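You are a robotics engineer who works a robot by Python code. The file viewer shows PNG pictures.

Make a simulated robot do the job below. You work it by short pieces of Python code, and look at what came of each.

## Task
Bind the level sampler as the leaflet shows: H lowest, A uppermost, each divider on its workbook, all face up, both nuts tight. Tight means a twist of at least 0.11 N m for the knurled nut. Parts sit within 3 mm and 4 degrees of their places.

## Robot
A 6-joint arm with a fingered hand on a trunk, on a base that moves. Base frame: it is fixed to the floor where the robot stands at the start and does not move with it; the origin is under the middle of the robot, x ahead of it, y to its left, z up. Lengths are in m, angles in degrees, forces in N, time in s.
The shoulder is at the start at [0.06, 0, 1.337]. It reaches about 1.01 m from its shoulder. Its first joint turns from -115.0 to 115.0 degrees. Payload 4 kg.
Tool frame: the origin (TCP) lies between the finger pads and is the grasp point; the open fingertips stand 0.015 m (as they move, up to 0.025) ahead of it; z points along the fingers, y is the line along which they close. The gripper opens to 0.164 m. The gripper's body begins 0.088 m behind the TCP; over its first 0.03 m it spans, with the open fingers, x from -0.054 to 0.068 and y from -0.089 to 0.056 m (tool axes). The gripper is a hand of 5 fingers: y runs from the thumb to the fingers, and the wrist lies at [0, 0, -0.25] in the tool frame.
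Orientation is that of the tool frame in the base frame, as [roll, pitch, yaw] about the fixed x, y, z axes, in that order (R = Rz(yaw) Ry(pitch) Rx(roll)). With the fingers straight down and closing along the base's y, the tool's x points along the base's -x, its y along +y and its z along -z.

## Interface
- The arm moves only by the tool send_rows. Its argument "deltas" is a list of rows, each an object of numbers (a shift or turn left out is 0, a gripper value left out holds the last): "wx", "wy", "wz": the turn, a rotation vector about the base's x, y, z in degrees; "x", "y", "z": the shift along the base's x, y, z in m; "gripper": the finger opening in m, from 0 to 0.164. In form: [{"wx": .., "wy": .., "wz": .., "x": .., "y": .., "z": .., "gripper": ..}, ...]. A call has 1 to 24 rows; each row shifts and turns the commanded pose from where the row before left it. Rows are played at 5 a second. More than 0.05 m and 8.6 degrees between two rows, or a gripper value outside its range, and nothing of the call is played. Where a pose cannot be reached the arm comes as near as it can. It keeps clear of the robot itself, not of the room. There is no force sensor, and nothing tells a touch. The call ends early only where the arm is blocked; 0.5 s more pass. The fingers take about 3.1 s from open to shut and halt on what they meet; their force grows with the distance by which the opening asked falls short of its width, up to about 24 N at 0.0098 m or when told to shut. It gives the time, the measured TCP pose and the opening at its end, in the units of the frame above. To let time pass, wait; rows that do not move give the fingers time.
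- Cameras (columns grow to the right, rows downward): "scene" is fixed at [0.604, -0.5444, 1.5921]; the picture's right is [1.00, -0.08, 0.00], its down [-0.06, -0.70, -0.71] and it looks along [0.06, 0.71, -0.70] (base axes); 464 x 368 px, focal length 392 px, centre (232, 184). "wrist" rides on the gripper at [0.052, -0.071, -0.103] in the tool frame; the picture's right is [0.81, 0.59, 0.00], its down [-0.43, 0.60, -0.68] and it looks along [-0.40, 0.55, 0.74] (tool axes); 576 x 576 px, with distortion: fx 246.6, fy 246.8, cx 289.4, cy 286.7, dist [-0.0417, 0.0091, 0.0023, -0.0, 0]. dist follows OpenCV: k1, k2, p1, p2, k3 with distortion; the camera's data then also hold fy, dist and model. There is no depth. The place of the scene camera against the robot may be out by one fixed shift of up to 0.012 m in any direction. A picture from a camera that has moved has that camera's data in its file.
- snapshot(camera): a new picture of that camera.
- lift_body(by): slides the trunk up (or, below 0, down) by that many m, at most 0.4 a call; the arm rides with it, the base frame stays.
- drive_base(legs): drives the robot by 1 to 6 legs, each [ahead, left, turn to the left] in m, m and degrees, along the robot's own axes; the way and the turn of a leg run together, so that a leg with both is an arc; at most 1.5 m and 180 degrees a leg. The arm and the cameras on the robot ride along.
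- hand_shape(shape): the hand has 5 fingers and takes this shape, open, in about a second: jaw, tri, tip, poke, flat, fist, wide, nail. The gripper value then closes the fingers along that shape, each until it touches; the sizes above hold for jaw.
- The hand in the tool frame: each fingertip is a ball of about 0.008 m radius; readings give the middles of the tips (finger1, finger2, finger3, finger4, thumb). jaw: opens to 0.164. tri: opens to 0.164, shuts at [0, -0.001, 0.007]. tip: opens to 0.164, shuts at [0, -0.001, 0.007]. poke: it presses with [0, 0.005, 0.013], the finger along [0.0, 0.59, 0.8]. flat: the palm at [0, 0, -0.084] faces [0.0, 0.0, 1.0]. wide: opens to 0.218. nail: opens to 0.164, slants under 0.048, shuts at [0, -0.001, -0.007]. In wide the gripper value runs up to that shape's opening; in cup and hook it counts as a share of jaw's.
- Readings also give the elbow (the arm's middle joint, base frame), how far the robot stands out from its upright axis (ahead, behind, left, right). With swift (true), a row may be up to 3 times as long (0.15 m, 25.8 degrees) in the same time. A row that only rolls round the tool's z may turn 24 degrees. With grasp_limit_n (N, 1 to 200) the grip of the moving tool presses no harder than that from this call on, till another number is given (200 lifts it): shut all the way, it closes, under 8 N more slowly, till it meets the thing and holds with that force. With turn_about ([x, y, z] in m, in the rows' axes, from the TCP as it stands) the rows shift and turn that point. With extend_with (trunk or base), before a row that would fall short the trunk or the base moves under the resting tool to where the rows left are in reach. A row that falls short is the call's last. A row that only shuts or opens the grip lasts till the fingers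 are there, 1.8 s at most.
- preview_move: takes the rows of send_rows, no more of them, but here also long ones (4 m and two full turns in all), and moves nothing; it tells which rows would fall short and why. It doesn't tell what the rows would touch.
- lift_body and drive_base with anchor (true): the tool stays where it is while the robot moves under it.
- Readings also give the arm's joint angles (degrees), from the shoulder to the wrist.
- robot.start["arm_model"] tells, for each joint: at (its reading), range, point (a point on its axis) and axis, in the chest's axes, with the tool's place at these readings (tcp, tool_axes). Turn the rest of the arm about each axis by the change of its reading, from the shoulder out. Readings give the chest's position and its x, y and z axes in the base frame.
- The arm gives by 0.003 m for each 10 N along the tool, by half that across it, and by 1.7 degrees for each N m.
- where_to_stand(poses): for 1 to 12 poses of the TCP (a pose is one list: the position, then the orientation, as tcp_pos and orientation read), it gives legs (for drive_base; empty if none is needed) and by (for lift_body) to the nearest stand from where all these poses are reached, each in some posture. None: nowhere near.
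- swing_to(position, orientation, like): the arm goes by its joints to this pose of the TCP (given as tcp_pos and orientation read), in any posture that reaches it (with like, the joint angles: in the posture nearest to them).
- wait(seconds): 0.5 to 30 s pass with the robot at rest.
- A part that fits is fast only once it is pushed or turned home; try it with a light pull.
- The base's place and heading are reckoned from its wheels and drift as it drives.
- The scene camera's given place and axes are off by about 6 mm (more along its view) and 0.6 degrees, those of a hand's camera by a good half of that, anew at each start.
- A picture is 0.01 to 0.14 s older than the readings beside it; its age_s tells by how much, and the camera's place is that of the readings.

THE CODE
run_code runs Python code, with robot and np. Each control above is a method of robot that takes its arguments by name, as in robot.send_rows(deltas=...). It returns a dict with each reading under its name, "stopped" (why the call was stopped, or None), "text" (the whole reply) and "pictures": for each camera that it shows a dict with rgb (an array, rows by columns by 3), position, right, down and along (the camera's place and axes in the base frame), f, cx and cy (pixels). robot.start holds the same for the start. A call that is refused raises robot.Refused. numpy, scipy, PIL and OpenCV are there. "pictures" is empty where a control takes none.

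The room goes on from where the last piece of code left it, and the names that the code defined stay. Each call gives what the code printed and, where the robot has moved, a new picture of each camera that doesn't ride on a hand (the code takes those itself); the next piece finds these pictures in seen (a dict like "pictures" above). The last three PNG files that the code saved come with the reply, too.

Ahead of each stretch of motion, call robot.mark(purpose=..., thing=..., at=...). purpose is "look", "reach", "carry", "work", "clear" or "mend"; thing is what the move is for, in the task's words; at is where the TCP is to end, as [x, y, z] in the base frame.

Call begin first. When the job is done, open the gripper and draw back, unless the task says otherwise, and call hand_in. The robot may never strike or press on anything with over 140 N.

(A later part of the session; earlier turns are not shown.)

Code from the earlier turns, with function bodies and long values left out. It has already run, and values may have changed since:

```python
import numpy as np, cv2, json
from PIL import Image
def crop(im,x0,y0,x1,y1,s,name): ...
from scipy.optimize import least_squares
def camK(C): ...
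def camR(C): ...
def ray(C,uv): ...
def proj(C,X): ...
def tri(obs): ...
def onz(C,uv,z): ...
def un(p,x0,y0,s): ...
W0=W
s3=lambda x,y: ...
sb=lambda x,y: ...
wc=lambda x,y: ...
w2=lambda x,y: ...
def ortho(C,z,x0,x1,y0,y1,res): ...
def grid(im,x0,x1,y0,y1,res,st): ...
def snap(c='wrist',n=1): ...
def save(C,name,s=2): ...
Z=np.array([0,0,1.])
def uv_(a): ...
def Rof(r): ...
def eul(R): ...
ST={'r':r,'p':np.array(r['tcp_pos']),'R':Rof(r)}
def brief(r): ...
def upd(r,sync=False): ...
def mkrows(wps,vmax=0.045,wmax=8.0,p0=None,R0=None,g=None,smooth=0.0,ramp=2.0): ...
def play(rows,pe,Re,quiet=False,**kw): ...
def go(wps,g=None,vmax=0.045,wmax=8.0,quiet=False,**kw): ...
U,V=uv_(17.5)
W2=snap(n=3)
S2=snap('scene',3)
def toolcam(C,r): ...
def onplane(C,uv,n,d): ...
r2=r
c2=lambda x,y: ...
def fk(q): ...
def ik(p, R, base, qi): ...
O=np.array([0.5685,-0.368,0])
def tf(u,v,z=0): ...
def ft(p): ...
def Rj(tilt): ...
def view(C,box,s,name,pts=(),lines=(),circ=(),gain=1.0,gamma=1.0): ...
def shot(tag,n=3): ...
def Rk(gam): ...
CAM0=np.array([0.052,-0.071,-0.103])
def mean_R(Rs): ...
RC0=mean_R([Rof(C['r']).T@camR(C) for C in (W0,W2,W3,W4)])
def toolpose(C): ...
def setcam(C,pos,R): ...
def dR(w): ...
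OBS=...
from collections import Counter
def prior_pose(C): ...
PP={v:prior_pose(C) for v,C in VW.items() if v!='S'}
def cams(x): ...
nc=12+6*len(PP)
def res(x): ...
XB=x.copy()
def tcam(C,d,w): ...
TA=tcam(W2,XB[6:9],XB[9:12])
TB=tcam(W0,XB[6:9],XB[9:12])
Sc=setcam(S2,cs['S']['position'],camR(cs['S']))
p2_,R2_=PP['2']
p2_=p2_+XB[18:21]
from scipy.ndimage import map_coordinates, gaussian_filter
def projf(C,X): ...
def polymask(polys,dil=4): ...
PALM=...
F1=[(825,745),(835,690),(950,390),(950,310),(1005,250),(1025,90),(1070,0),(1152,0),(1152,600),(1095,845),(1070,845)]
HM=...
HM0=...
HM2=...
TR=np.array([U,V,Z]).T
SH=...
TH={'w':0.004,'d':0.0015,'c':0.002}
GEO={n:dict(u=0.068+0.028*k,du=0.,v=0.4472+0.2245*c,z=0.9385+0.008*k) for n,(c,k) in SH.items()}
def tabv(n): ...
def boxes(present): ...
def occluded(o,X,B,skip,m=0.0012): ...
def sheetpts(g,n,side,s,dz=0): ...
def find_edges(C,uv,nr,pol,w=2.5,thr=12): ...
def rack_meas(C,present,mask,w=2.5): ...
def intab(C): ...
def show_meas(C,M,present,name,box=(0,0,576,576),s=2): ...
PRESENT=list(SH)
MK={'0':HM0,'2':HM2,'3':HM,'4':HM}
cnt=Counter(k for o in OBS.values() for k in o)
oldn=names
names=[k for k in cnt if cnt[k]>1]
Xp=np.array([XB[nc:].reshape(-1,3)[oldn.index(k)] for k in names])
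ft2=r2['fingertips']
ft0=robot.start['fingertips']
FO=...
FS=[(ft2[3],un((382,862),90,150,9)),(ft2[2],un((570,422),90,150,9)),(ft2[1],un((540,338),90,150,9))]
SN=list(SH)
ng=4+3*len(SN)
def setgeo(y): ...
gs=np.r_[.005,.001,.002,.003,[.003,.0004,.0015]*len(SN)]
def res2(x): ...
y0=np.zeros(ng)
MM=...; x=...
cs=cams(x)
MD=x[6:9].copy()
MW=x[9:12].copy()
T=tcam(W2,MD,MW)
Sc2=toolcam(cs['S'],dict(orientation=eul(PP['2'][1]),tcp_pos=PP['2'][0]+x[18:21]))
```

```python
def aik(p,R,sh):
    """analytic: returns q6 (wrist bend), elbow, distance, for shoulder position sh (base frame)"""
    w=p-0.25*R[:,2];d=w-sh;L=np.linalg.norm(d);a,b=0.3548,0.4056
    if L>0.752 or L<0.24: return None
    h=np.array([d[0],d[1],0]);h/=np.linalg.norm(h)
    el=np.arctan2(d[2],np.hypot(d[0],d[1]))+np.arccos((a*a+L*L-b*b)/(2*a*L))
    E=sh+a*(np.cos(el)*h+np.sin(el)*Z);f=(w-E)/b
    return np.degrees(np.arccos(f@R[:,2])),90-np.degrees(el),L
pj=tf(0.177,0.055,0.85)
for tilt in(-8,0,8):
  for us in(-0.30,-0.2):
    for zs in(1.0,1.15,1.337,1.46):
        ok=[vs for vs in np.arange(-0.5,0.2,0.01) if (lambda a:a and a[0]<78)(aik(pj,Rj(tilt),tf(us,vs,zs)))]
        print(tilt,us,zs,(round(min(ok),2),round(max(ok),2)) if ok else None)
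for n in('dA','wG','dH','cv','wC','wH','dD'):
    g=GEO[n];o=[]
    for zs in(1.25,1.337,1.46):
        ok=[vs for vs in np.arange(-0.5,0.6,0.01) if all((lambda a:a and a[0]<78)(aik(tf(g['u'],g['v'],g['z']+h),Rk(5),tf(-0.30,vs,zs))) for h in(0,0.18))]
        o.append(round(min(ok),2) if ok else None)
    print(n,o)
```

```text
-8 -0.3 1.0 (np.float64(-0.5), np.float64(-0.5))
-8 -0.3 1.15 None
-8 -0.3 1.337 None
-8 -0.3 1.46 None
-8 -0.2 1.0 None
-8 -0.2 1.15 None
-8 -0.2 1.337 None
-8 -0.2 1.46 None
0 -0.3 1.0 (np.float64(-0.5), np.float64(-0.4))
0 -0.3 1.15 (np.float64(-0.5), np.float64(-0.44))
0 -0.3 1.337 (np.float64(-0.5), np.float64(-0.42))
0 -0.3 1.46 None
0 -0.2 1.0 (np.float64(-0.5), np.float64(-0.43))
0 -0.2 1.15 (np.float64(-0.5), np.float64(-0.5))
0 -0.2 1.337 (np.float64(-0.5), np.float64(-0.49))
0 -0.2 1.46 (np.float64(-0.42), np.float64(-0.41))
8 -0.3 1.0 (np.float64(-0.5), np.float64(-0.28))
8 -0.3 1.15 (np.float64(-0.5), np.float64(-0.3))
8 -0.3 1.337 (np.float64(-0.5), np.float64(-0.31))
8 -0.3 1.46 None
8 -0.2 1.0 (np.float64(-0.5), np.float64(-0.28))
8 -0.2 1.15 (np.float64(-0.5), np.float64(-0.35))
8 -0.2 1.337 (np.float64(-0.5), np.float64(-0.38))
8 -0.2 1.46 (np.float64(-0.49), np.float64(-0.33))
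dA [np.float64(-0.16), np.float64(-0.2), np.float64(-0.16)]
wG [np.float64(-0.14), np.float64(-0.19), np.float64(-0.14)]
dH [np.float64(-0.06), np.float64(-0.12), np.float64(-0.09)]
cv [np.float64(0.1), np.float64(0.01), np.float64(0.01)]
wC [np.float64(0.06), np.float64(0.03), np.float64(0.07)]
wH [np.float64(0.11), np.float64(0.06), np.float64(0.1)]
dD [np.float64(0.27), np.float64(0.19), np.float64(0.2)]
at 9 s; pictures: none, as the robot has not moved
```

```python
print('door corner',ft(tri([(cs['2'],w2(182,420)),(cs['3'],w2(42,421))])[0]))
BM=np.array([0,-0.0012,0.007])
def hand_caps(op):
    r=op/2+0.008;out=[]
    for nm,az in(('th',-90),('f2',54),('f3',126)):
        e=np.array([np.cos(np.radians(az)),np.sin(np.radians(az)),0])
        P_=[e*r+Z*.007,e*(r+.0145)-Z*.014,e*(r+.032)-Z*.042,e*.047-Z*.09]
        out+=[(nm,P_[0],P_[1],.008,.0095),(nm,P_[1],P_[2],.0095,.011),(nm,P_[2],P_[3],.011,.011)]
    for nm,sx in(('f1',1),('f4',-1)): out.append((nm,np.array([sx*.1125,-.036,-.011]),np.array([sx*.045,-.0146,-.09]),.009,.011))
    return out
def clear(p,R,op,present):
    """p,R in table frame"""
    o={}
    for nm,a,b,r0,r1 in hand_caps(op):
        t=np.linspace(0,1,25)[:,None];X=p+(a+(b-a)*t)@R.T;rr=r0+(r1-r0)*t[:,0]
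        for n,lo,hi in boxes(present):
            d=(np.linalg.norm(np.maximum(0,np.maximum(lo-X,X-hi)),axis=1)-rr).min()
            if d<0.004:o[nm+'-'+n]=min(o.get(nm+'-'+n,9),round(float(d)*1e3,1))
    return o
def grasp_tab(n,gam,d,du=0,dv=0):
    g=GEO[n];R=TR.T@Rk(gam);return np.array([g['u']+du,g['v']+dv,g['z']-d])-R@BM,R
for gam in(0,5,8,12): print(gam,clear(*grasp_tab('wH',gam,0.008),0.012,PRESENT))
pg,_=grasp_tab('wH',8,0.008);pg=tf(*pg)-V*0.002
robot.mark(purpose='reach',thing='workbook H',at=pg.tolist())
r=go([(pg+Z*0.035,Rk(8)),(pg+Z*0.019,Rk(8),0.4)],g=0.0118)
W5=shot('w5');crop(W5['rgb'],170,140,410,380,5,'a.png');S5=snap('scene',3);crop(S5['rgb'],110,80,200,170,12,'b.png');print(r['fingertips'])
```

```text
door corner [-0.2022 -0.7686  0.083 ]
0 {'th-dF': 1.5, 'th-wH': 2.8, 'f2-wH': 2.5, 'f2-wA': -5.3, 'f3-wH': 2.5, 'f3-wA': -5.3}
5 {'th-dF': 0.1, 'th-wH': 2.7, 'f2-wH': 2.5, 'f2-wA': -2.9, 'f3-wH': 2.5, 'f3-wA': -2.9}
8 {'th-dF': -0.8, 'th-wH': 2.7, 'f2-wH': 2.4, 'f2-wA': -1.6, 'f3-wH': 2.4, 'f3-wA': -1.6}
12 {'th-dF': -2.1, 'th-wH': 2.5, 'f2-wH': 2.2, 'f2-wA': 0.2, 'f3-wH': 2.2, 'f3-wA': 0.2}
t 9.8 stop None tcp [0.4856, 0.3102, 0.972] [172.1, 0.1, 107.7] open 0.012 q [-37.3, 44.1, 0.0, 108.9, -8.1, 19.6, 27.1] base [0.0012, 0.0022, 0.1] trunk [-0.865, 0.125]
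  err mm [-0.7  1.5  1.7] deg [-0.13  0.07  0.2 ]
w5 cam in tool (reading) [ 0.0513 -0.0709 -0.1006] (cmd) [ 0.0528 -0.0709 -0.1024]
[[0.1121, -0.0355, -0.0118], [0.0081, 0.0106, 0.0052], [-0.0088, 0.0103, 0.0066], [-0.1127, -0.0357, -0.0106], [0.0, -0.0133, 0.007]]
at 10 s; pictures: scene, a.png, b.png
```

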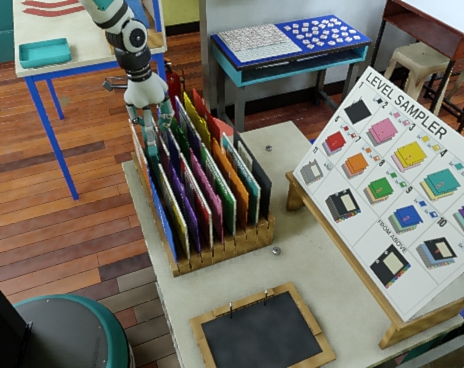

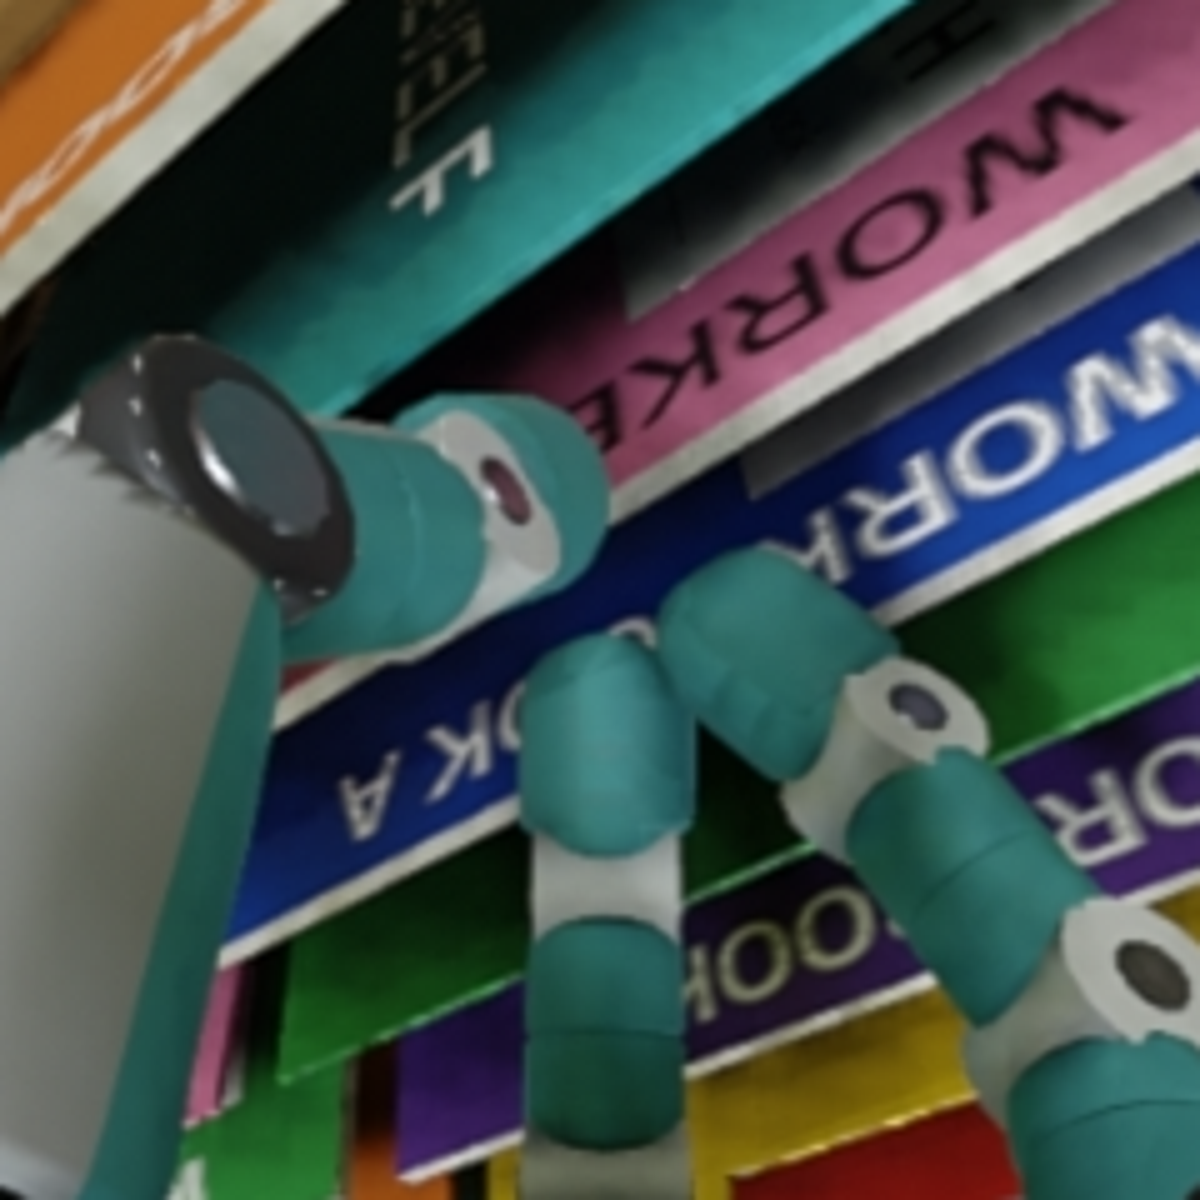

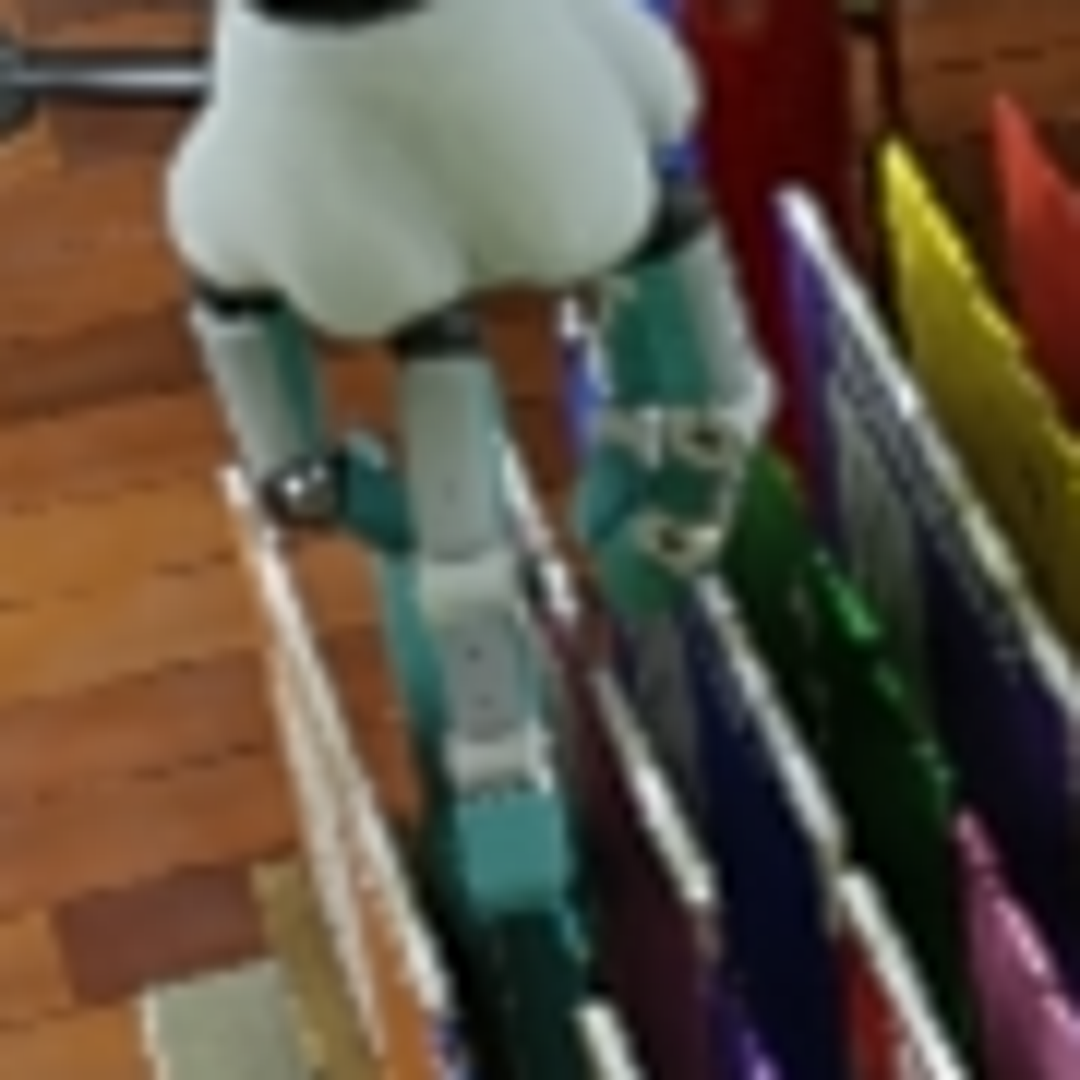

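```python
SC=intab(cs['S']);SC.pop('sm',None)
def scene(n=3):
    C=dict(SC);C['rgb']=snap('scene',n)['rgb'];return C
FR={'O':O.copy(),'yaw':17.5}
def setframe(o,yaw):
    global O,U,V,TR
    O=np.array(o,float);U,V=uv_(yaw);TR=np.array([U,V,Z]).T;FR.update(O=O,yaw=yaw)
def wcam(C,p,R):
    """wrist camera for tool pose p,R (any frame)"""
    D=setcam(C,p+R@(CAM0+MD),R@dR(MW)@RC0);return D
def cmd_tab(C=None):
    p,R=(ST['p'],ST['R']) if C is None else C['cmd'];return ft(p),TR.T@R
def locate(C,present,mask=None,ws=(3,2,1.5),sxy=0.01,init=None,verbose=True):
    mask=HM if mask is None else mask
    if 'sm' not in C: C['sm']=gaussian_filter(np.asarray(C['rgb'],float),(0.5,0.5,0))
    p0,R0=cmd_tab(C);x=np.zeros(6) if init is None else np.array(init,float);sg=np.array([sxy,sxy,.001,.003,.003,.02])
    pose=lambda x:(p0+x[:3],dR(x[3:])@R0)
    for w in ws:
        M=rack_meas(wcam(C,*pose(x)),present,mask,w)
        def f(x):
            D=wcam(C,*pose(x))
            return np.concatenate([((projf(D,sheetpts(GEO[n],n,side,s,dz))-uv)*nr).sum(1)/0.8 for n,side,s,dz,uv,nr in M]+[3*x/sg])
        so=least_squares(f,x,loss='cauchy',f_scale=1.5,x_scale=0.01);x=so.x
    if verbose:
        print('locate mm',np.round(x[:3]*1e3,1),'deg',np.round(np.degrees(x[3:]),2),'n',len(so.fun)-6,'med px',round(np.median(np.abs(so.fun[:-6]))*.8,2))
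        D=wcam(C,*pose(x));o={}
        for n,side,s,dz,uv,nr in M:
            if dz.any(): continue
            o.setdefault(n,[]).append(((projf(D,sheetpts(GEO[n],n,side,s,dz))-uv)*nr).sum(1))
        print({n:round(float(np.median(np.concatenate(e))),1) for n,e in o.items()})
    C['pose']=pose(x);C['M']=M
    return x
x=locate(W5,PRESENT)
pt,Rt=W5['pose'];print('mid of tips',pt+Rt@BM,GEO['wH'])
print(clear(pt-Z*.019,Rt,0.012,PRESENT))
```

```text
locate mm [-0.   1.7  1.2] deg [-0.04  0.08  0.16] n 451 med px 0.09
{'dA': -0.1, 'wG': 0.0, 'dE': 0.1, 'dC': 0.1, 'cv': 0.1, 'wC': -0.1, 'dF': 0.1, 'wH': 0.1, 'wA': 0.0, 'dB': -0.0, 'wE': -0.0, 'dG': -0.1, 'dD': -0.8}
mid of tips [0.1249 0.6718 0.9644] {'u': np.float64(0.12490410756083718), 'du': np.float64(2.7119955613674044e-05), 'v': np.float64(0.6721138466612889), 'z': np.float64(0.9521671135178784)}
{'th-dF': 0.0, 'th-wH': 2.7, 'f2-wH': 2.3, 'f2-wA': -1.0, 'f3-wH': 2.4, 'f3-wA': -1.1}
at 10 s; pictures: none, as the robot has not moved
```

```python
r=go([(ST['p']-Z*0.020,None)],vmax=0.012)
r=upd(robot.send_rows(deltas=[{'gripper':0.0}]));brief(r);print(r['fingertips'])
W6=shot('w6');save(W6,'a.png');S6=scene();crop(S6['rgb'],110,80,200,170,12,'b.png')
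x=locate(W6,PRESENT)
```

```text
t 11.1 stop None tcp [0.4848, 0.3114, 0.9512] [172.0, 0.1, 107.7] open 0.0111 q [-37.4, 46.9, 0.0, 108.0, -9.2, 17.7, 28.2] base [0.0011, 0.0022, 0.1] trunk [-0.865, 0.125]
  err mm [-1.5  2.7  0.9] deg [-0.1  -0.03  0.2 ]
t 12.5 stop None tcp [0.4845, 0.3114, 0.9515] [172.1, 0.0, 107.6] open 0.0036 q [-37.4, 47.0, 0.0, 107.9, -9.0, 17.8, 28.1] base [0.0012, 0.0022, 0.1] trunk [-0.865, 0.125]
[[0.1029, -0.0328, -0.0028], [0.0063, 0.0069, 0.0064], [-0.0052, 0.0067, 0.0064], [-0.1029, -0.0325, -0.0032], [0.0003, -0.0073, 0.0051]]
w6 cam in tool (reading) [ 0.0503 -0.0697 -0.101 ] (cmd) [ 0.0533 -0.0704 -0.1025]
locate mm [-0.   2.3 -0.1] deg [-0.21 -0.03  0.15] n 297 med px 0.14
{'dA': -0.1, 'wG': -0.0, 'dE': -0.0, 'dC': -0.1, 'wC': 0.0, 'dF': -0.6, 'dB': 0.2, 'wE': 0.2, 'dG': -0.0, 'dD': -0.0}
at 13 s; pictures: scene, a.png, b.png
```

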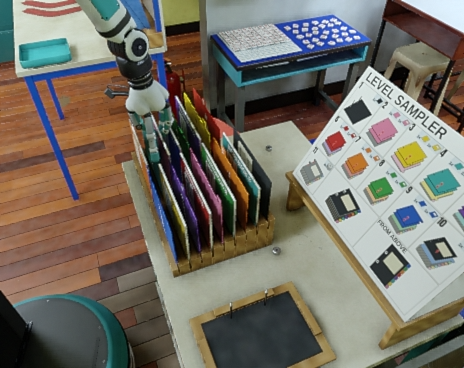

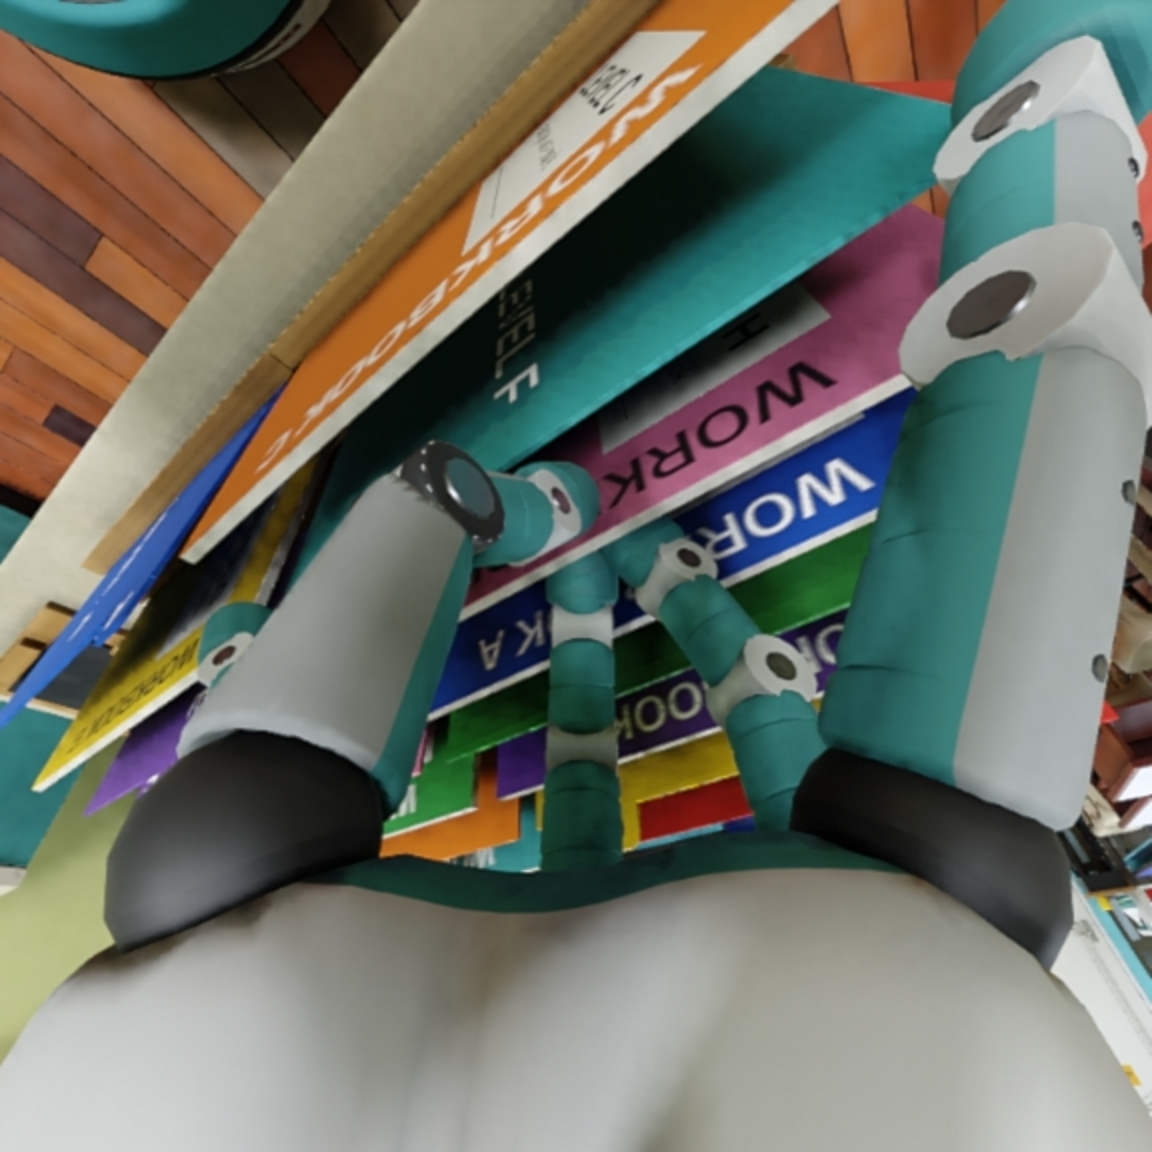

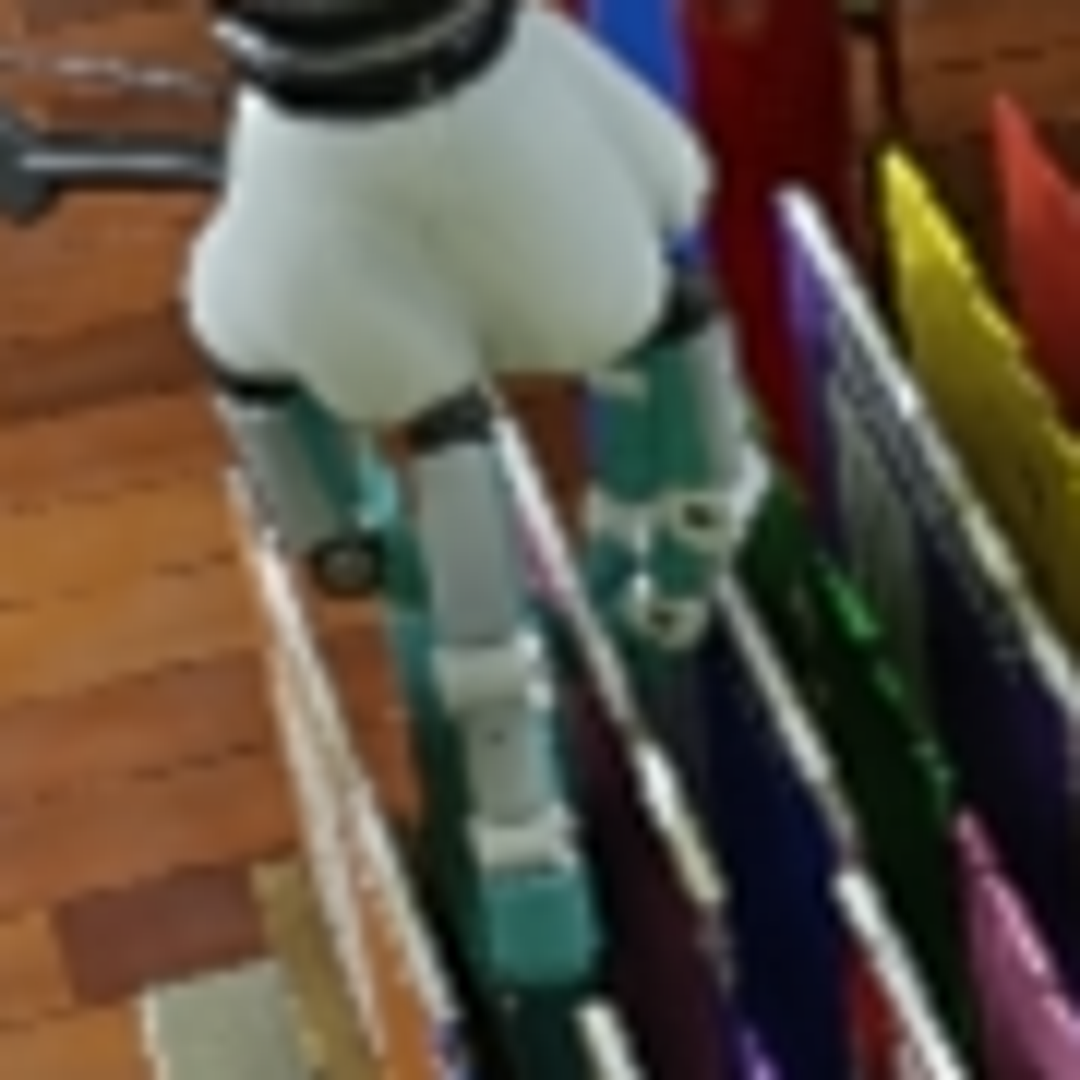

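```python
robot.mark(purpose='carry',thing='workbook H',at=tf(0.177,0.06,0.84).tolist())
p=ST['p'].copy()
r=go([(p+Z*0.035,None,0.35),(p+Z*0.185,None)],vmax=0.035);print(r['fingertips'])
W7=shot('w7');save(W7,'a.png');S7=scene();crop(S7['rgb'],80,0,240,180,6,'b.png')
PRESENT.remove('wH')
```

```text
t 15.2 stop None tcp [0.4853, 0.3104, 1.1352] [172.1, 0.0, 107.7] open 0.0036 q [-37.3, 23.8, 0.0, 111.3, -4.4, 37.4, 23.0] base [0.0012, 0.0022, 0.1] trunk [-0.865, 0.125]
  err mm [-1.   1.7 -0.1] deg [-0.03  0.1   0.2 ]
[[0.0889, -0.029, 0.0054], [0.0063, 0.0069, 0.0064], [-0.0052, 0.0067, 0.0064], [-0.0891, -0.0283, 0.005], [0.0003, -0.0073, 0.0051]]
w7 cam in tool (reading) [ 0.0516 -0.0703 -0.1032] (cmd) [ 0.0533 -0.0708 -0.1034]
at 15 s; pictures: scene, a.png, b.png
```

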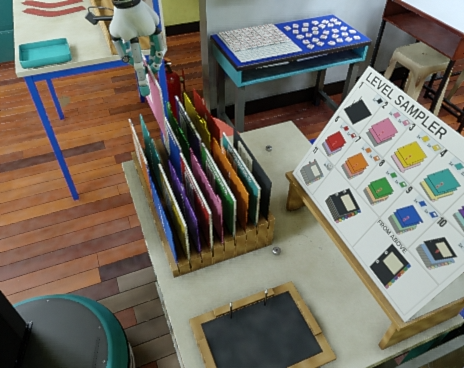

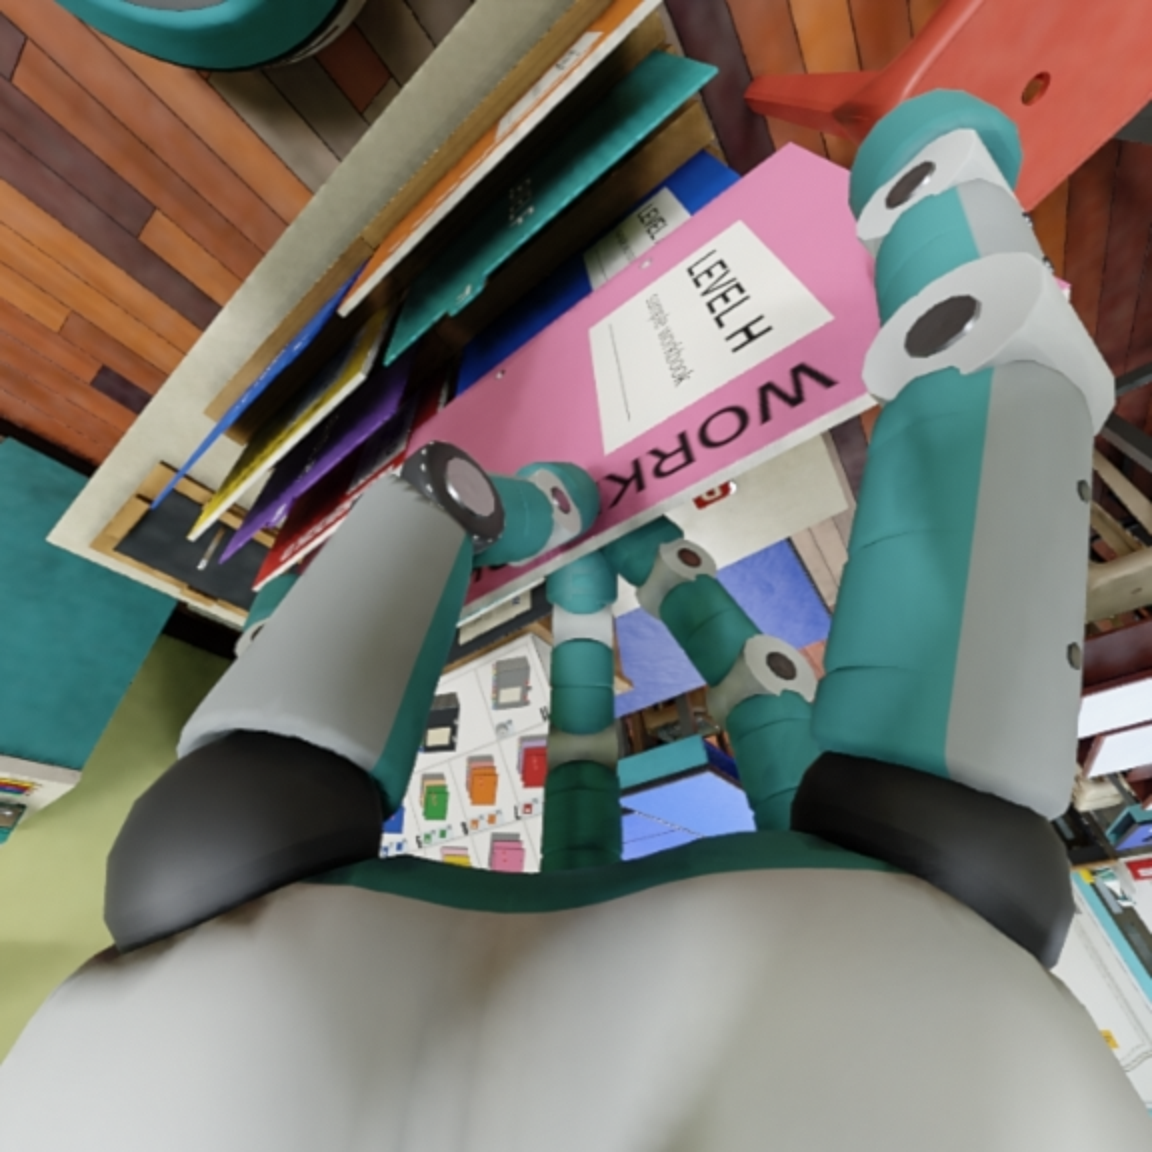

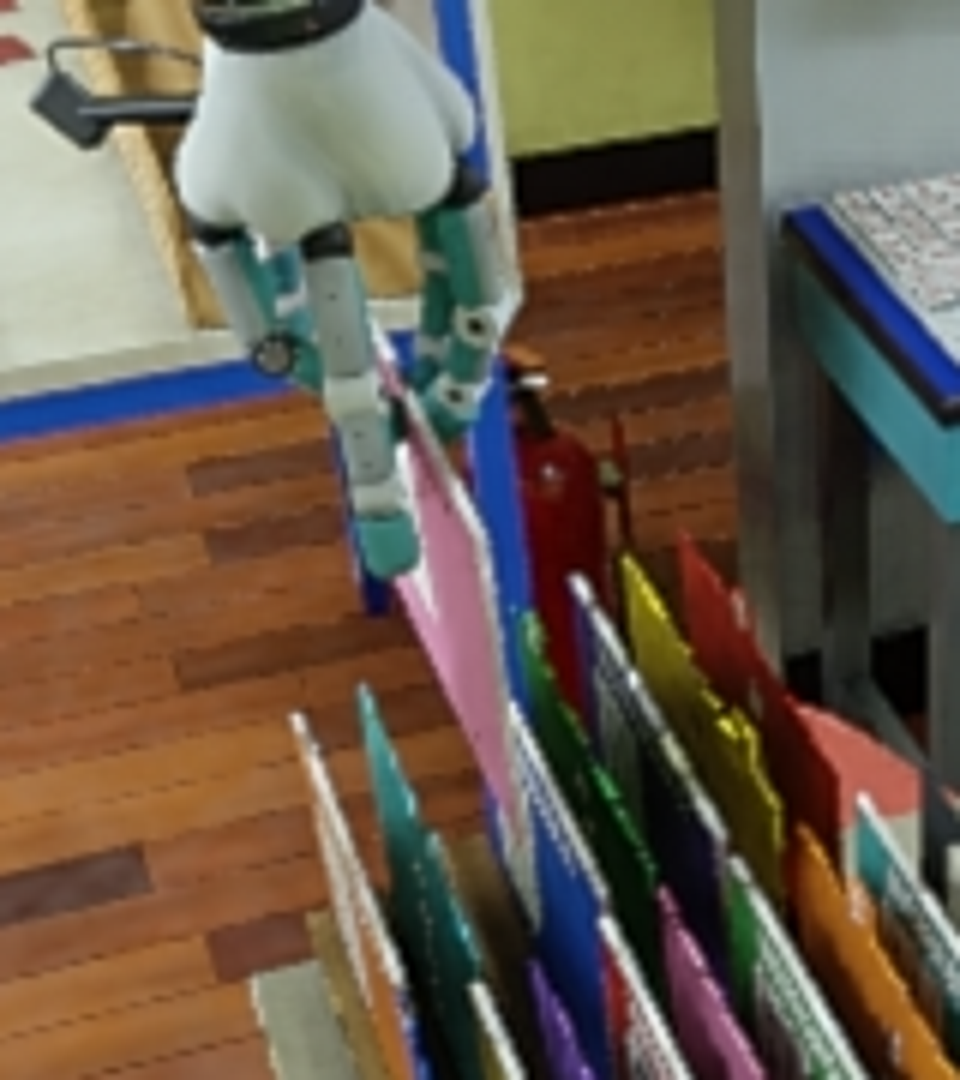

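```python
HG=polymask([PALM,[(812,745),(830,620),(872,405),(860,370),(875,270),(850,220),(850,160),(930,85),(1020,120),(1025,220),(1115,385),(1085,820),(1060,830)],[(175,750),(210,680),(250,600),(300,575),(400,460),(430,438),(470,450),(495,472),(545,460),(590,470),(600,520),(570,550),(472,572),(400,800),(380,810)]],dil=3)
HB=0.136
def sheetT(x):
    """sheet frame in tool: origin mid of fore edge (mid thickness); axes a,n(-face),b"""
    return x[:3],dR(x[3:6])
def shp(x,t,a,b,side=-1):
    o,R=sheetT(x);a,b=np.broadcast_arrays(np.atleast_1d(a).astype(float),np.atleast_1d(b).astype(float))
    return o+np.stack([a,np.full(a.shape,side*t/2),b],1)@R.T
def sheet_edges(n):
    s=np.arange(-.102,.1021,.003);b=np.arange(.004,.146,.004);sf=s
    if n[0]=='d':
        a0,a1=tabv(n);sf=s[(s<a0-.005)|(s>a1+.005)]
    return [('fore',sf,0*sf,(.001,0),(0,-.001),-1 if n[0]=='w' else 1),('spine',s,0*s+.148,(.001,0),(0,.001),-1),('top',0*b+.105,b,(0,.001),(.001,0),-1),('bot',0*b-.105,b,(0,.001),(-.001,0),-1)]
def sheet_meas(D,x,n,mask,w,pose=None,edges=None,thr=10):
    t=TH[n[0]];M=[];p,R=(np.zeros(3),np.eye(3)) if pose is None else pose
    F=lambda a,b,sd:projf(D,p+shp(x,t,a,b,sd)@R.T)
    for nm,a,b,tg,out,sd in (edges or sheet_edges(n)):
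        uv=F(a,b,sd);tt=F(a+tg[0],b+tg[1],sd)-uv;tt/=np.linalg.norm(tt,axis=1)[:,None];nr=np.stack([-tt[:,1],tt[:,0]],1)
        nr*=np.sign(((F(a+out[0],b+out[1],sd)-uv)*nr).sum(1))[:,None]
        H,Wd=D['rgb'].shape[:2];ok=(uv.min(1)>4)&(uv[:,0]<Wd-5)&(uv[:,1]<H-5)
        if mask is not None:
            ii=np.clip(np.round(uv).astype(int),0,[Wd-1,H-1]);ok&=~mask[ii[:,1],ii[:,0]]
        if ok.sum()<2: continue
        off,k=find_edges(D,uv[ok],nr[ok],1 if(nm=='fore' and n[0]=='w') else 0,w,thr)
        if k.sum()>1:M.append((nm,a[ok][k],b[ok][k],sd,(uv[ok]+off[:,None]*nr[ok])[k],nr[ok][k]))
    return M
def pinch(x):
    o,R=sheetT(x);return (np.array([0,-.0003,.006])-o)@R[:,1]
def fit_hand(C,n,x0,ws=(8,4,2,1.5),sp=0.0007):
    if 'sm' not in C: C['sm']=gaussian_filter(np.asarray(C['rgb'],float),(0.5,0.5,0))
    D=wcam(C,np.zeros(3),np.eye(3));x=np.array(x0,float);t=TH[n[0]]
    for w in ws:
        M=sheet_meas(D,x,n,HG,w)
        def f(x): return np.concatenate([((projf(D,shp(x,t,a,b,sd))-uv)*nr).sum(1)/0.6 for nm,a,b,sd,uv,nr in M]+[[pinch(x)/sp],(x-x0)/[.01,.01,.01,.2,.05,.05]])
        so=least_squares(f,x,loss='cauchy',f_scale=1.5,x_scale=0.01);x=so.x
    print('in hand mm',np.round(x[:3]*1e3,1),'deg',np.round(np.degrees(x[3:]),2),'pinch',round(pinch(x)*1e3,1),{m[0]:len(m[1]) for m in M},'med',round(np.median(np.abs(so.fun))*.6,2))
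    C['xs']=x;C['SM']=M;return x
def outline(x,n):
    t=TH[n[0]];return shp(x,t,[-.105,.105,.105,-.105,-.105],[0,0,.148,.148,0])
def holes(x,n,side=-1): return shp(x,TH[n[0]],[-.04,.04],HB,side)
xs=fit_hand(W7,'wH',[0,0,-.002,np.radians(6),0,0])
D=wcam(W7,np.zeros(3),np.eye(3))
view(D,(180,50,480,320),4,'a.png',lines=[outline(xs,'wH')],pts=[holes(xs,'wH')])
crop(W7['rgb'],235,115,345,205,10,'b.png')
o,R=sheetT(xs)
for q in((501,375),(646,264)): print(R.T@(onplane(D,w2(*q),R[:,1],o@R[:,1]-.002)-o))
```

```text
in hand mm [-0.1 -0.4  1.6] deg [ 5.96  2.2  -0.01] pinch 0.5 {'fore': 11, 'spine': 67, 'top': 13, 'bot': 2} med 0.05
[-0.0412 -0.002   0.1325]
[ 0.0393 -0.002   0.1333]
at 15 s; pictures: a.png, b.png
```

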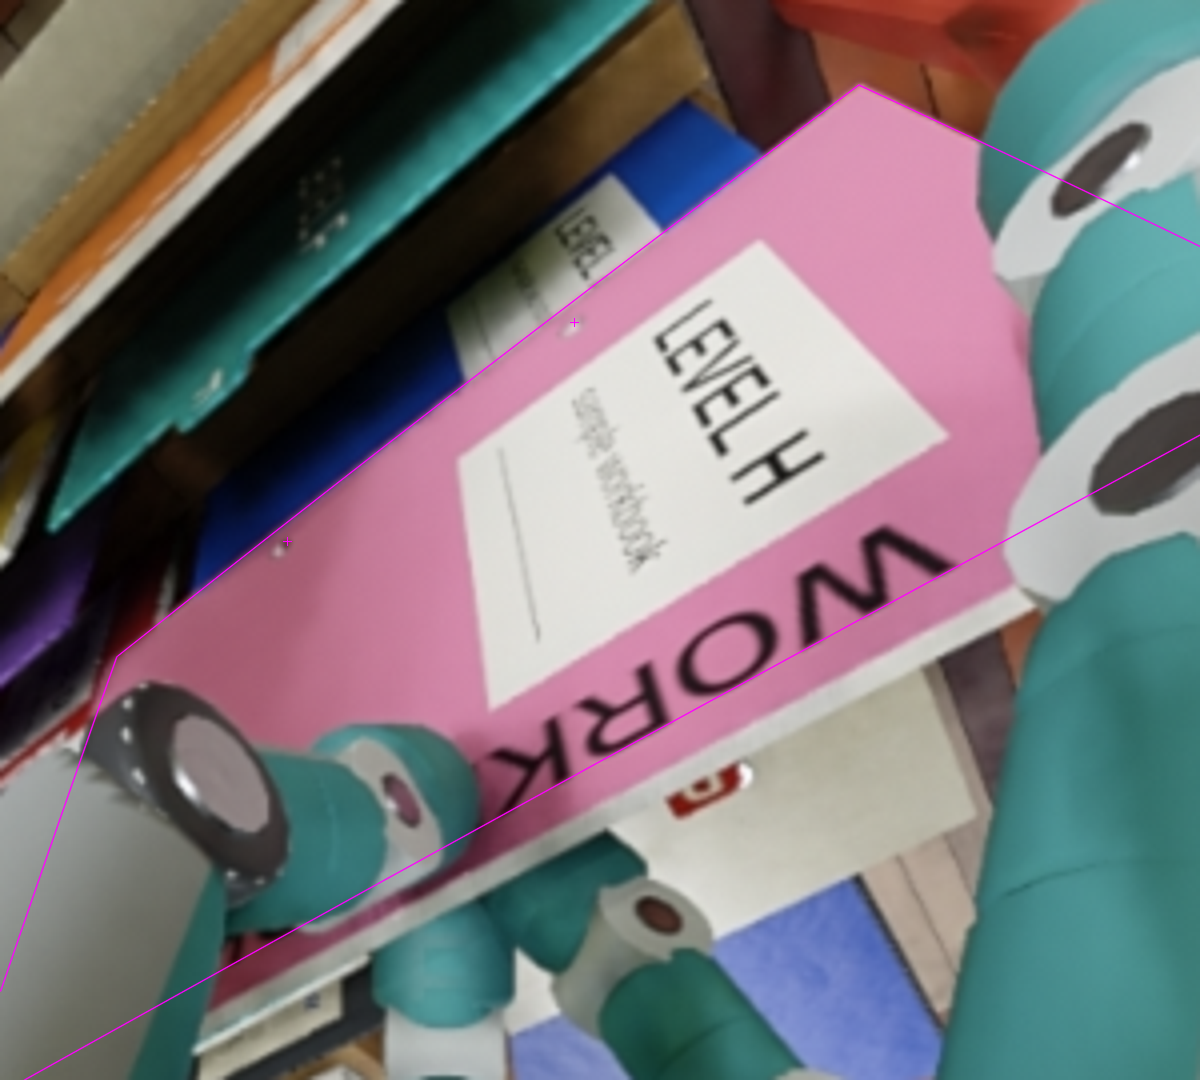

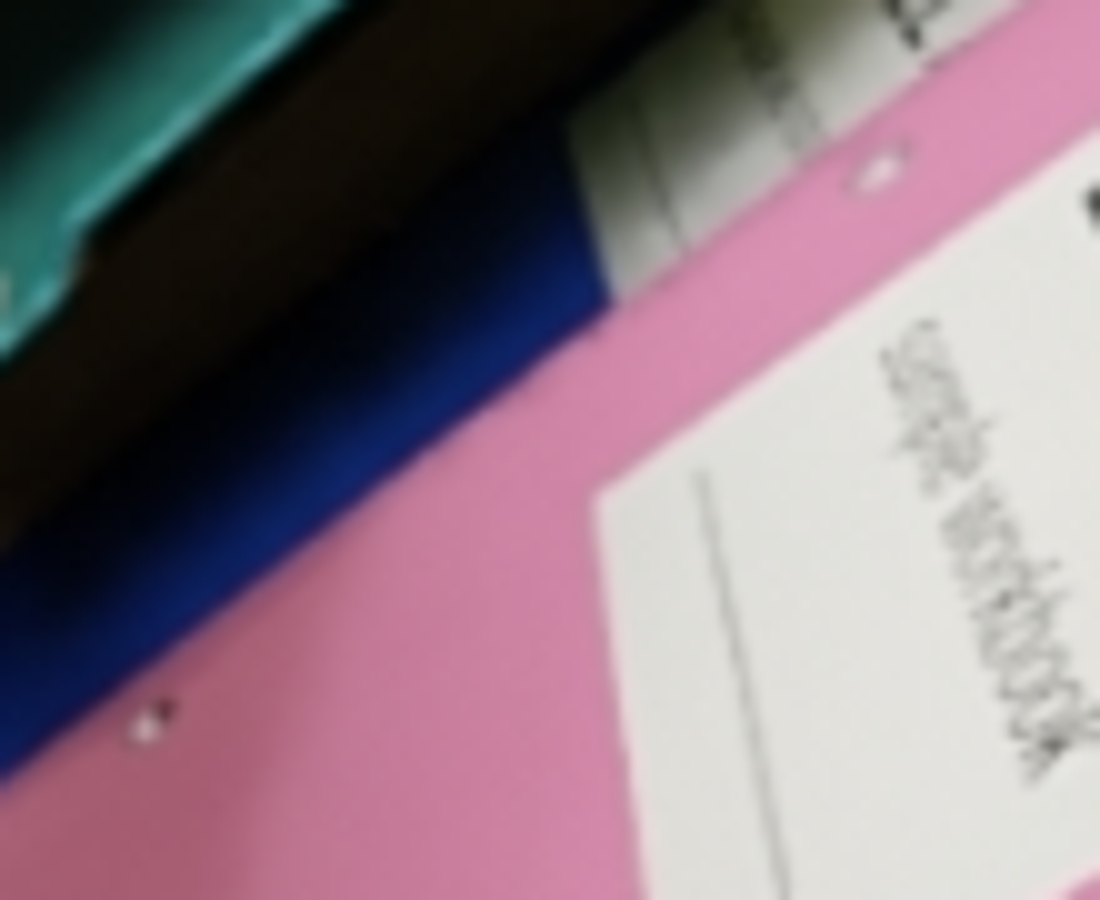

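```python
for q in((1020,590),(480,865),(215,1012)): print(onplane(D,un(q,180,50,4),[0,1,0],-0.0023))
for q in((1035,610),(490,885),(205,1030)): print(onplane(D,un(q,180,50,4),[0,1,0],0.0017))
pt,Rt=W6['pose'];g=GEO['wH'];print('expected',Rt.T@(np.array([g['u'],g['v'],g['z']])-pt))
xs=fit_hand(W7,'wH',[0,0,-.008,np.radians(6),0,0],ws=(5,3,2,1.5))
view(D,(180,50,480,320),4,'a.png',lines=[outline(xs,'wH')],pts=[holes(xs,'wH')])
o,R=sheetT(xs)
for q in((150,721),(876,170)): print(R.T@(onplane(D,un(q,235,115,10),R[:,1],o@R[:,1]-.002)-o))
for q in((458,460),(760,239),(949,435),(490,710)): print(R.T@(onplane(D,un(q,180,50,4),R[:,1],o@R[:,1]-.002)-o))
x=locate(W7,PRESENT,mask=HG|polymask([[(400,440),(790,135),(1100,290),(440,680)]]))
pt,Rt=W7['pose'];view(S7,(90,20,200,170),7,'b.png',lines=[pt+outline(xs,'wH')@Rt.T])
```

```text
[ 0.0692 -0.0023 -0.0107]
[ 0.0067 -0.0023 -0.0066]
[-0.0385 -0.0023 -0.006 ]
[ 0.0703  0.0017 -0.0092]
[ 0.0056  0.0017 -0.0056]
[-0.0453  0.0017 -0.0028]
expected [-0.0003  0.0001 -0.002 ]
in hand mm [-0.9  1.3 -4. ] deg [ 7.05  2.05 -0.  ] pinch -0.4 {'fore': 29, 'spine': 67, 'top': 12, 'bot': 2} med 0.06
[-0.0396 -0.002   0.1364]
[ 0.04   -0.002   0.1358]
[ 0.0106 -0.002   0.1137]
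[ 0.0754 -0.002   0.114 ]
[ 0.0756 -0.002   0.0293]
[ 0.0107 -0.002   0.0293]
locate mm [-0.7 -0.1 -0.2] deg [-0.03 -0.01  0.23] n 384 med px 0.17
{'dA': -0.2, 'wG': 0.0, 'dE': 0.0, 'wD': 0.0, 'wC': 0.2, 'dF': -1.7}
at 15 s; pictures: a.png, b.png
```

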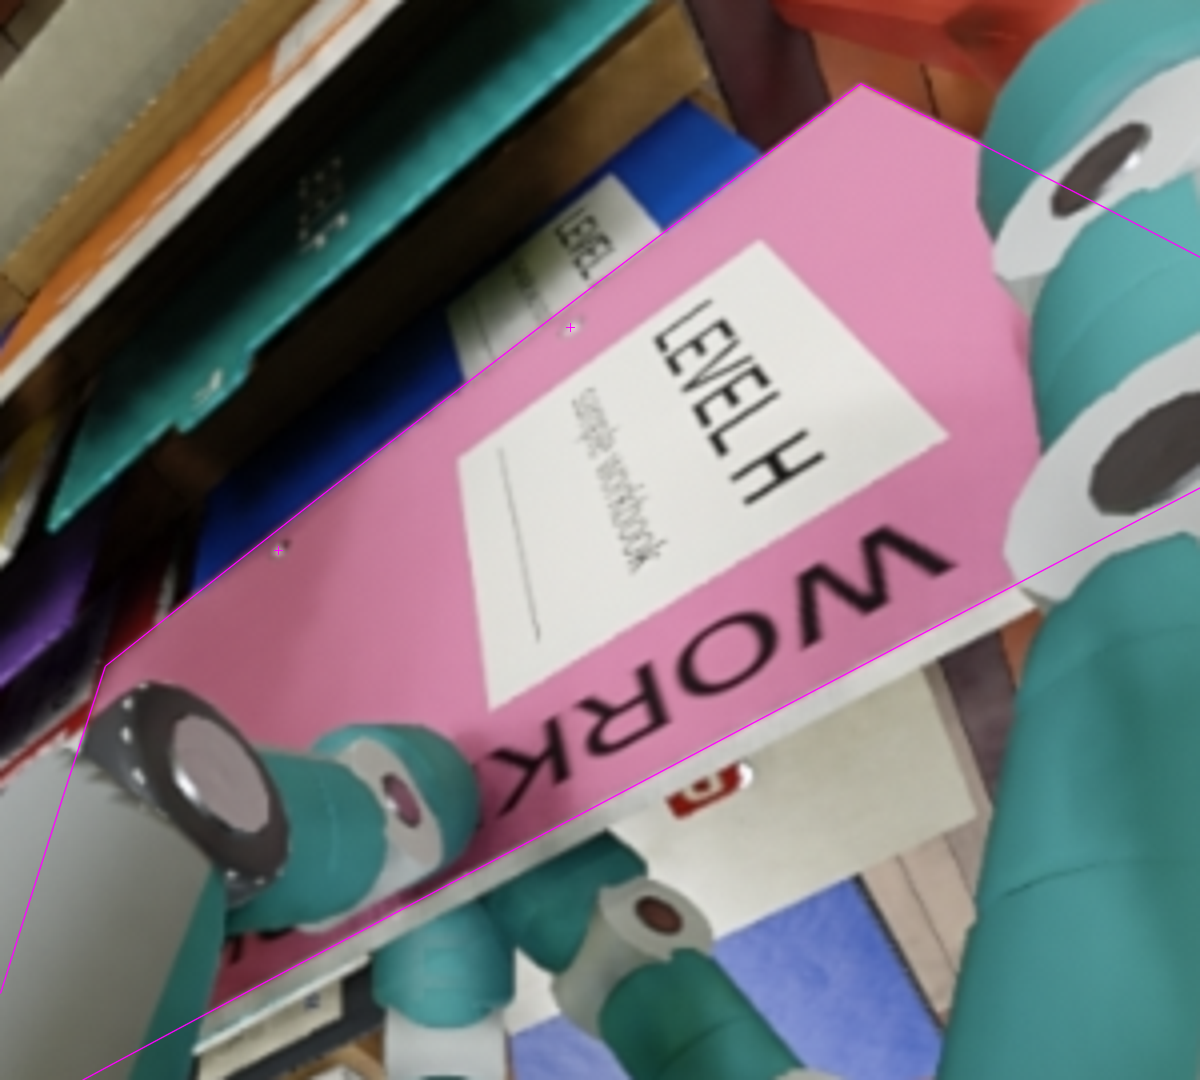

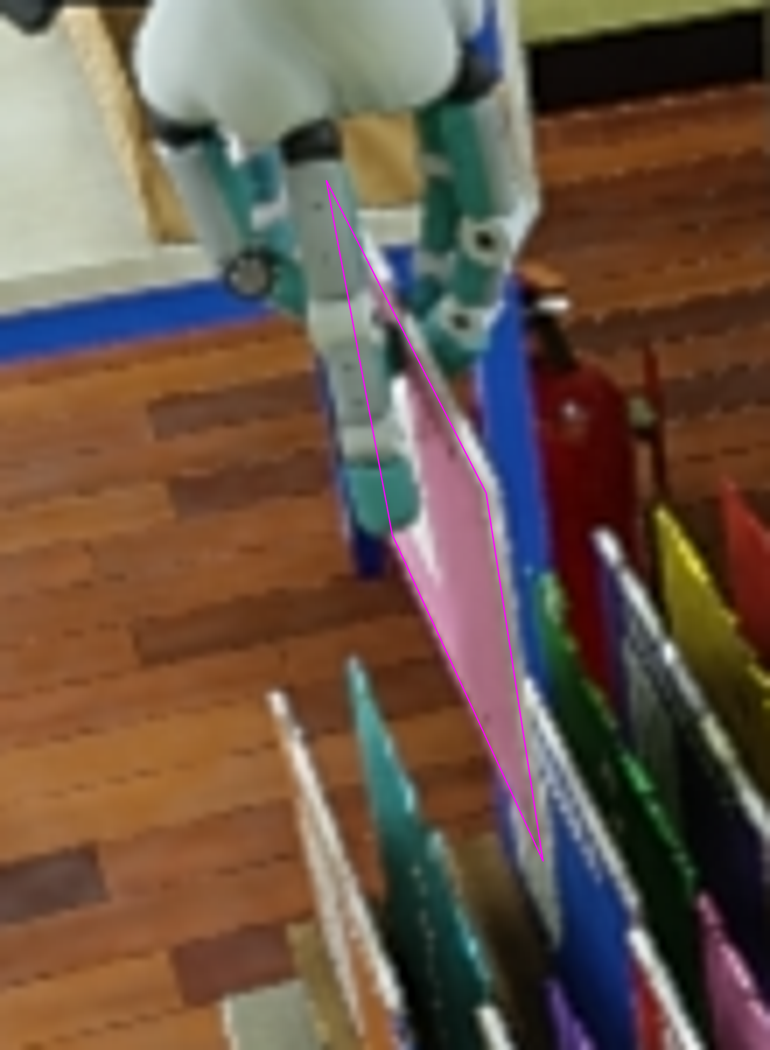

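```python
XS=xs.copy()
for us in(-0.36,-0.30,-0.25): print(us,[np.round(aik(tf(0.177,0.058,z),Rj(t),tf(us,-0.403,1.337)),2) for t,z in((0,.87),(0,.835),(4,.87),(8,.83))])
def drive_to(u,v):
    b=ST['r']['robot x, y, heading'];t=tf(u,v);h=np.radians(b[2]);d=t[:2]-np.array(b[:2])
    dh=(FR['yaw']-17.5-b[2]);dh=dh if abs(dh)>2 else 0
    leg=[float(d[0]*np.cos(h)+d[1]*np.sin(h)),float(-d[0]*np.sin(h)+d[1]*np.cos(h)),float(dh)]
    r=robot.drive_base(legs=[leg]);b2=r['robot x, y, heading']
    Rz=dR([0,0,np.radians(b2[2]-b[2])])
    ST['p']=np.r_[b2[:2],0]+Rz@(ST['p']-np.r_[b[:2],0]);ST['R']=Rz@ST['R'];upd(r)
    print('leg',np.round(leg,3));brief(r);print('  err mm',np.round((np.array(r['tcp_pos'])-ST['p'])*1e3,1),'base in table',ft(np.r_[b2[:2],0]))
    return r
r=drive_to(-0.36,-0.385)
W8=shot('w8');save(W8,'a.png');S8=scene()
xs=fit_hand(W8,'wH',XS,ws=(4,2,1.5))
```

```text
Traceback (most recent call last):
  File "code24", line 3, in <module>
    for us in(-0.36,-0.30,-0.25): print(us,[np.round(aik(tf(0.177,0.058,z),Rj(t),tf(us,-0.403,1.337)),2) for t,z in((0,.87),(0,.835),(4,.87),(8,.83))])
                                            ~~~~~~~~^^^^^^^^^^^^^^^^^^^^^^^^^^^^^^^^^^^^^^^^^^^^^^^^^^^^
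TypeError: unsupported operand type(s) for *: 'NoneType' and 'float'
at 15 s; pictures: none, as the robot has not moved
```

```python
for zs in(1.337,1.25,1.15):
  for us in(-0.36,-0.30,-0.25):
    print(zs,us,[None if a is None else (round(float(a[0]),1),round(float(a[2]),3)) for a in [aik(tf(0.177,0.058,z),Rj(t),tf(us,-0.403,zs)) for t,z in((0,.87),(0,.835),(4,.87),(8,.83))]])
```

```text
1.337 -0.36 [(76.6, 0.742), None, (73.9, 0.732), (69.9, 0.746)]
1.337 -0.3 [(79.5, 0.7), (78.5, 0.724), (76.1, 0.689), (72.0, 0.704)]
1.337 -0.25 [(81.7, 0.667), (81.0, 0.692), (78.1, 0.655), (73.9, 0.671)]
1.25 -0.36 [(78.3, 0.691), (77.9, 0.711), (75.0, 0.682), (71.4, 0.694)]
1.25 -0.3 [(80.4, 0.645), (80.2, 0.667), (76.7, 0.635), (72.9, 0.649)]
1.25 -0.25 [(82.4, 0.609), (82.3, 0.632), (78.4, 0.599), (74.5, 0.613)]
1.15 -0.36 [(78.2, 0.641), (78.4, 0.657), (74.7, 0.634), (71.3, 0.644)]
1.15 -0.3 [(79.8, 0.592), (80.2, 0.609), (75.9, 0.584), (72.4, 0.595)]
1.15 -0.25 [(81.4, 0.552), (81.9, 0.571), (77.3, 0.544), (73.8, 0.556)]
at 15 s; pictures: none, as the robot has not moved
```

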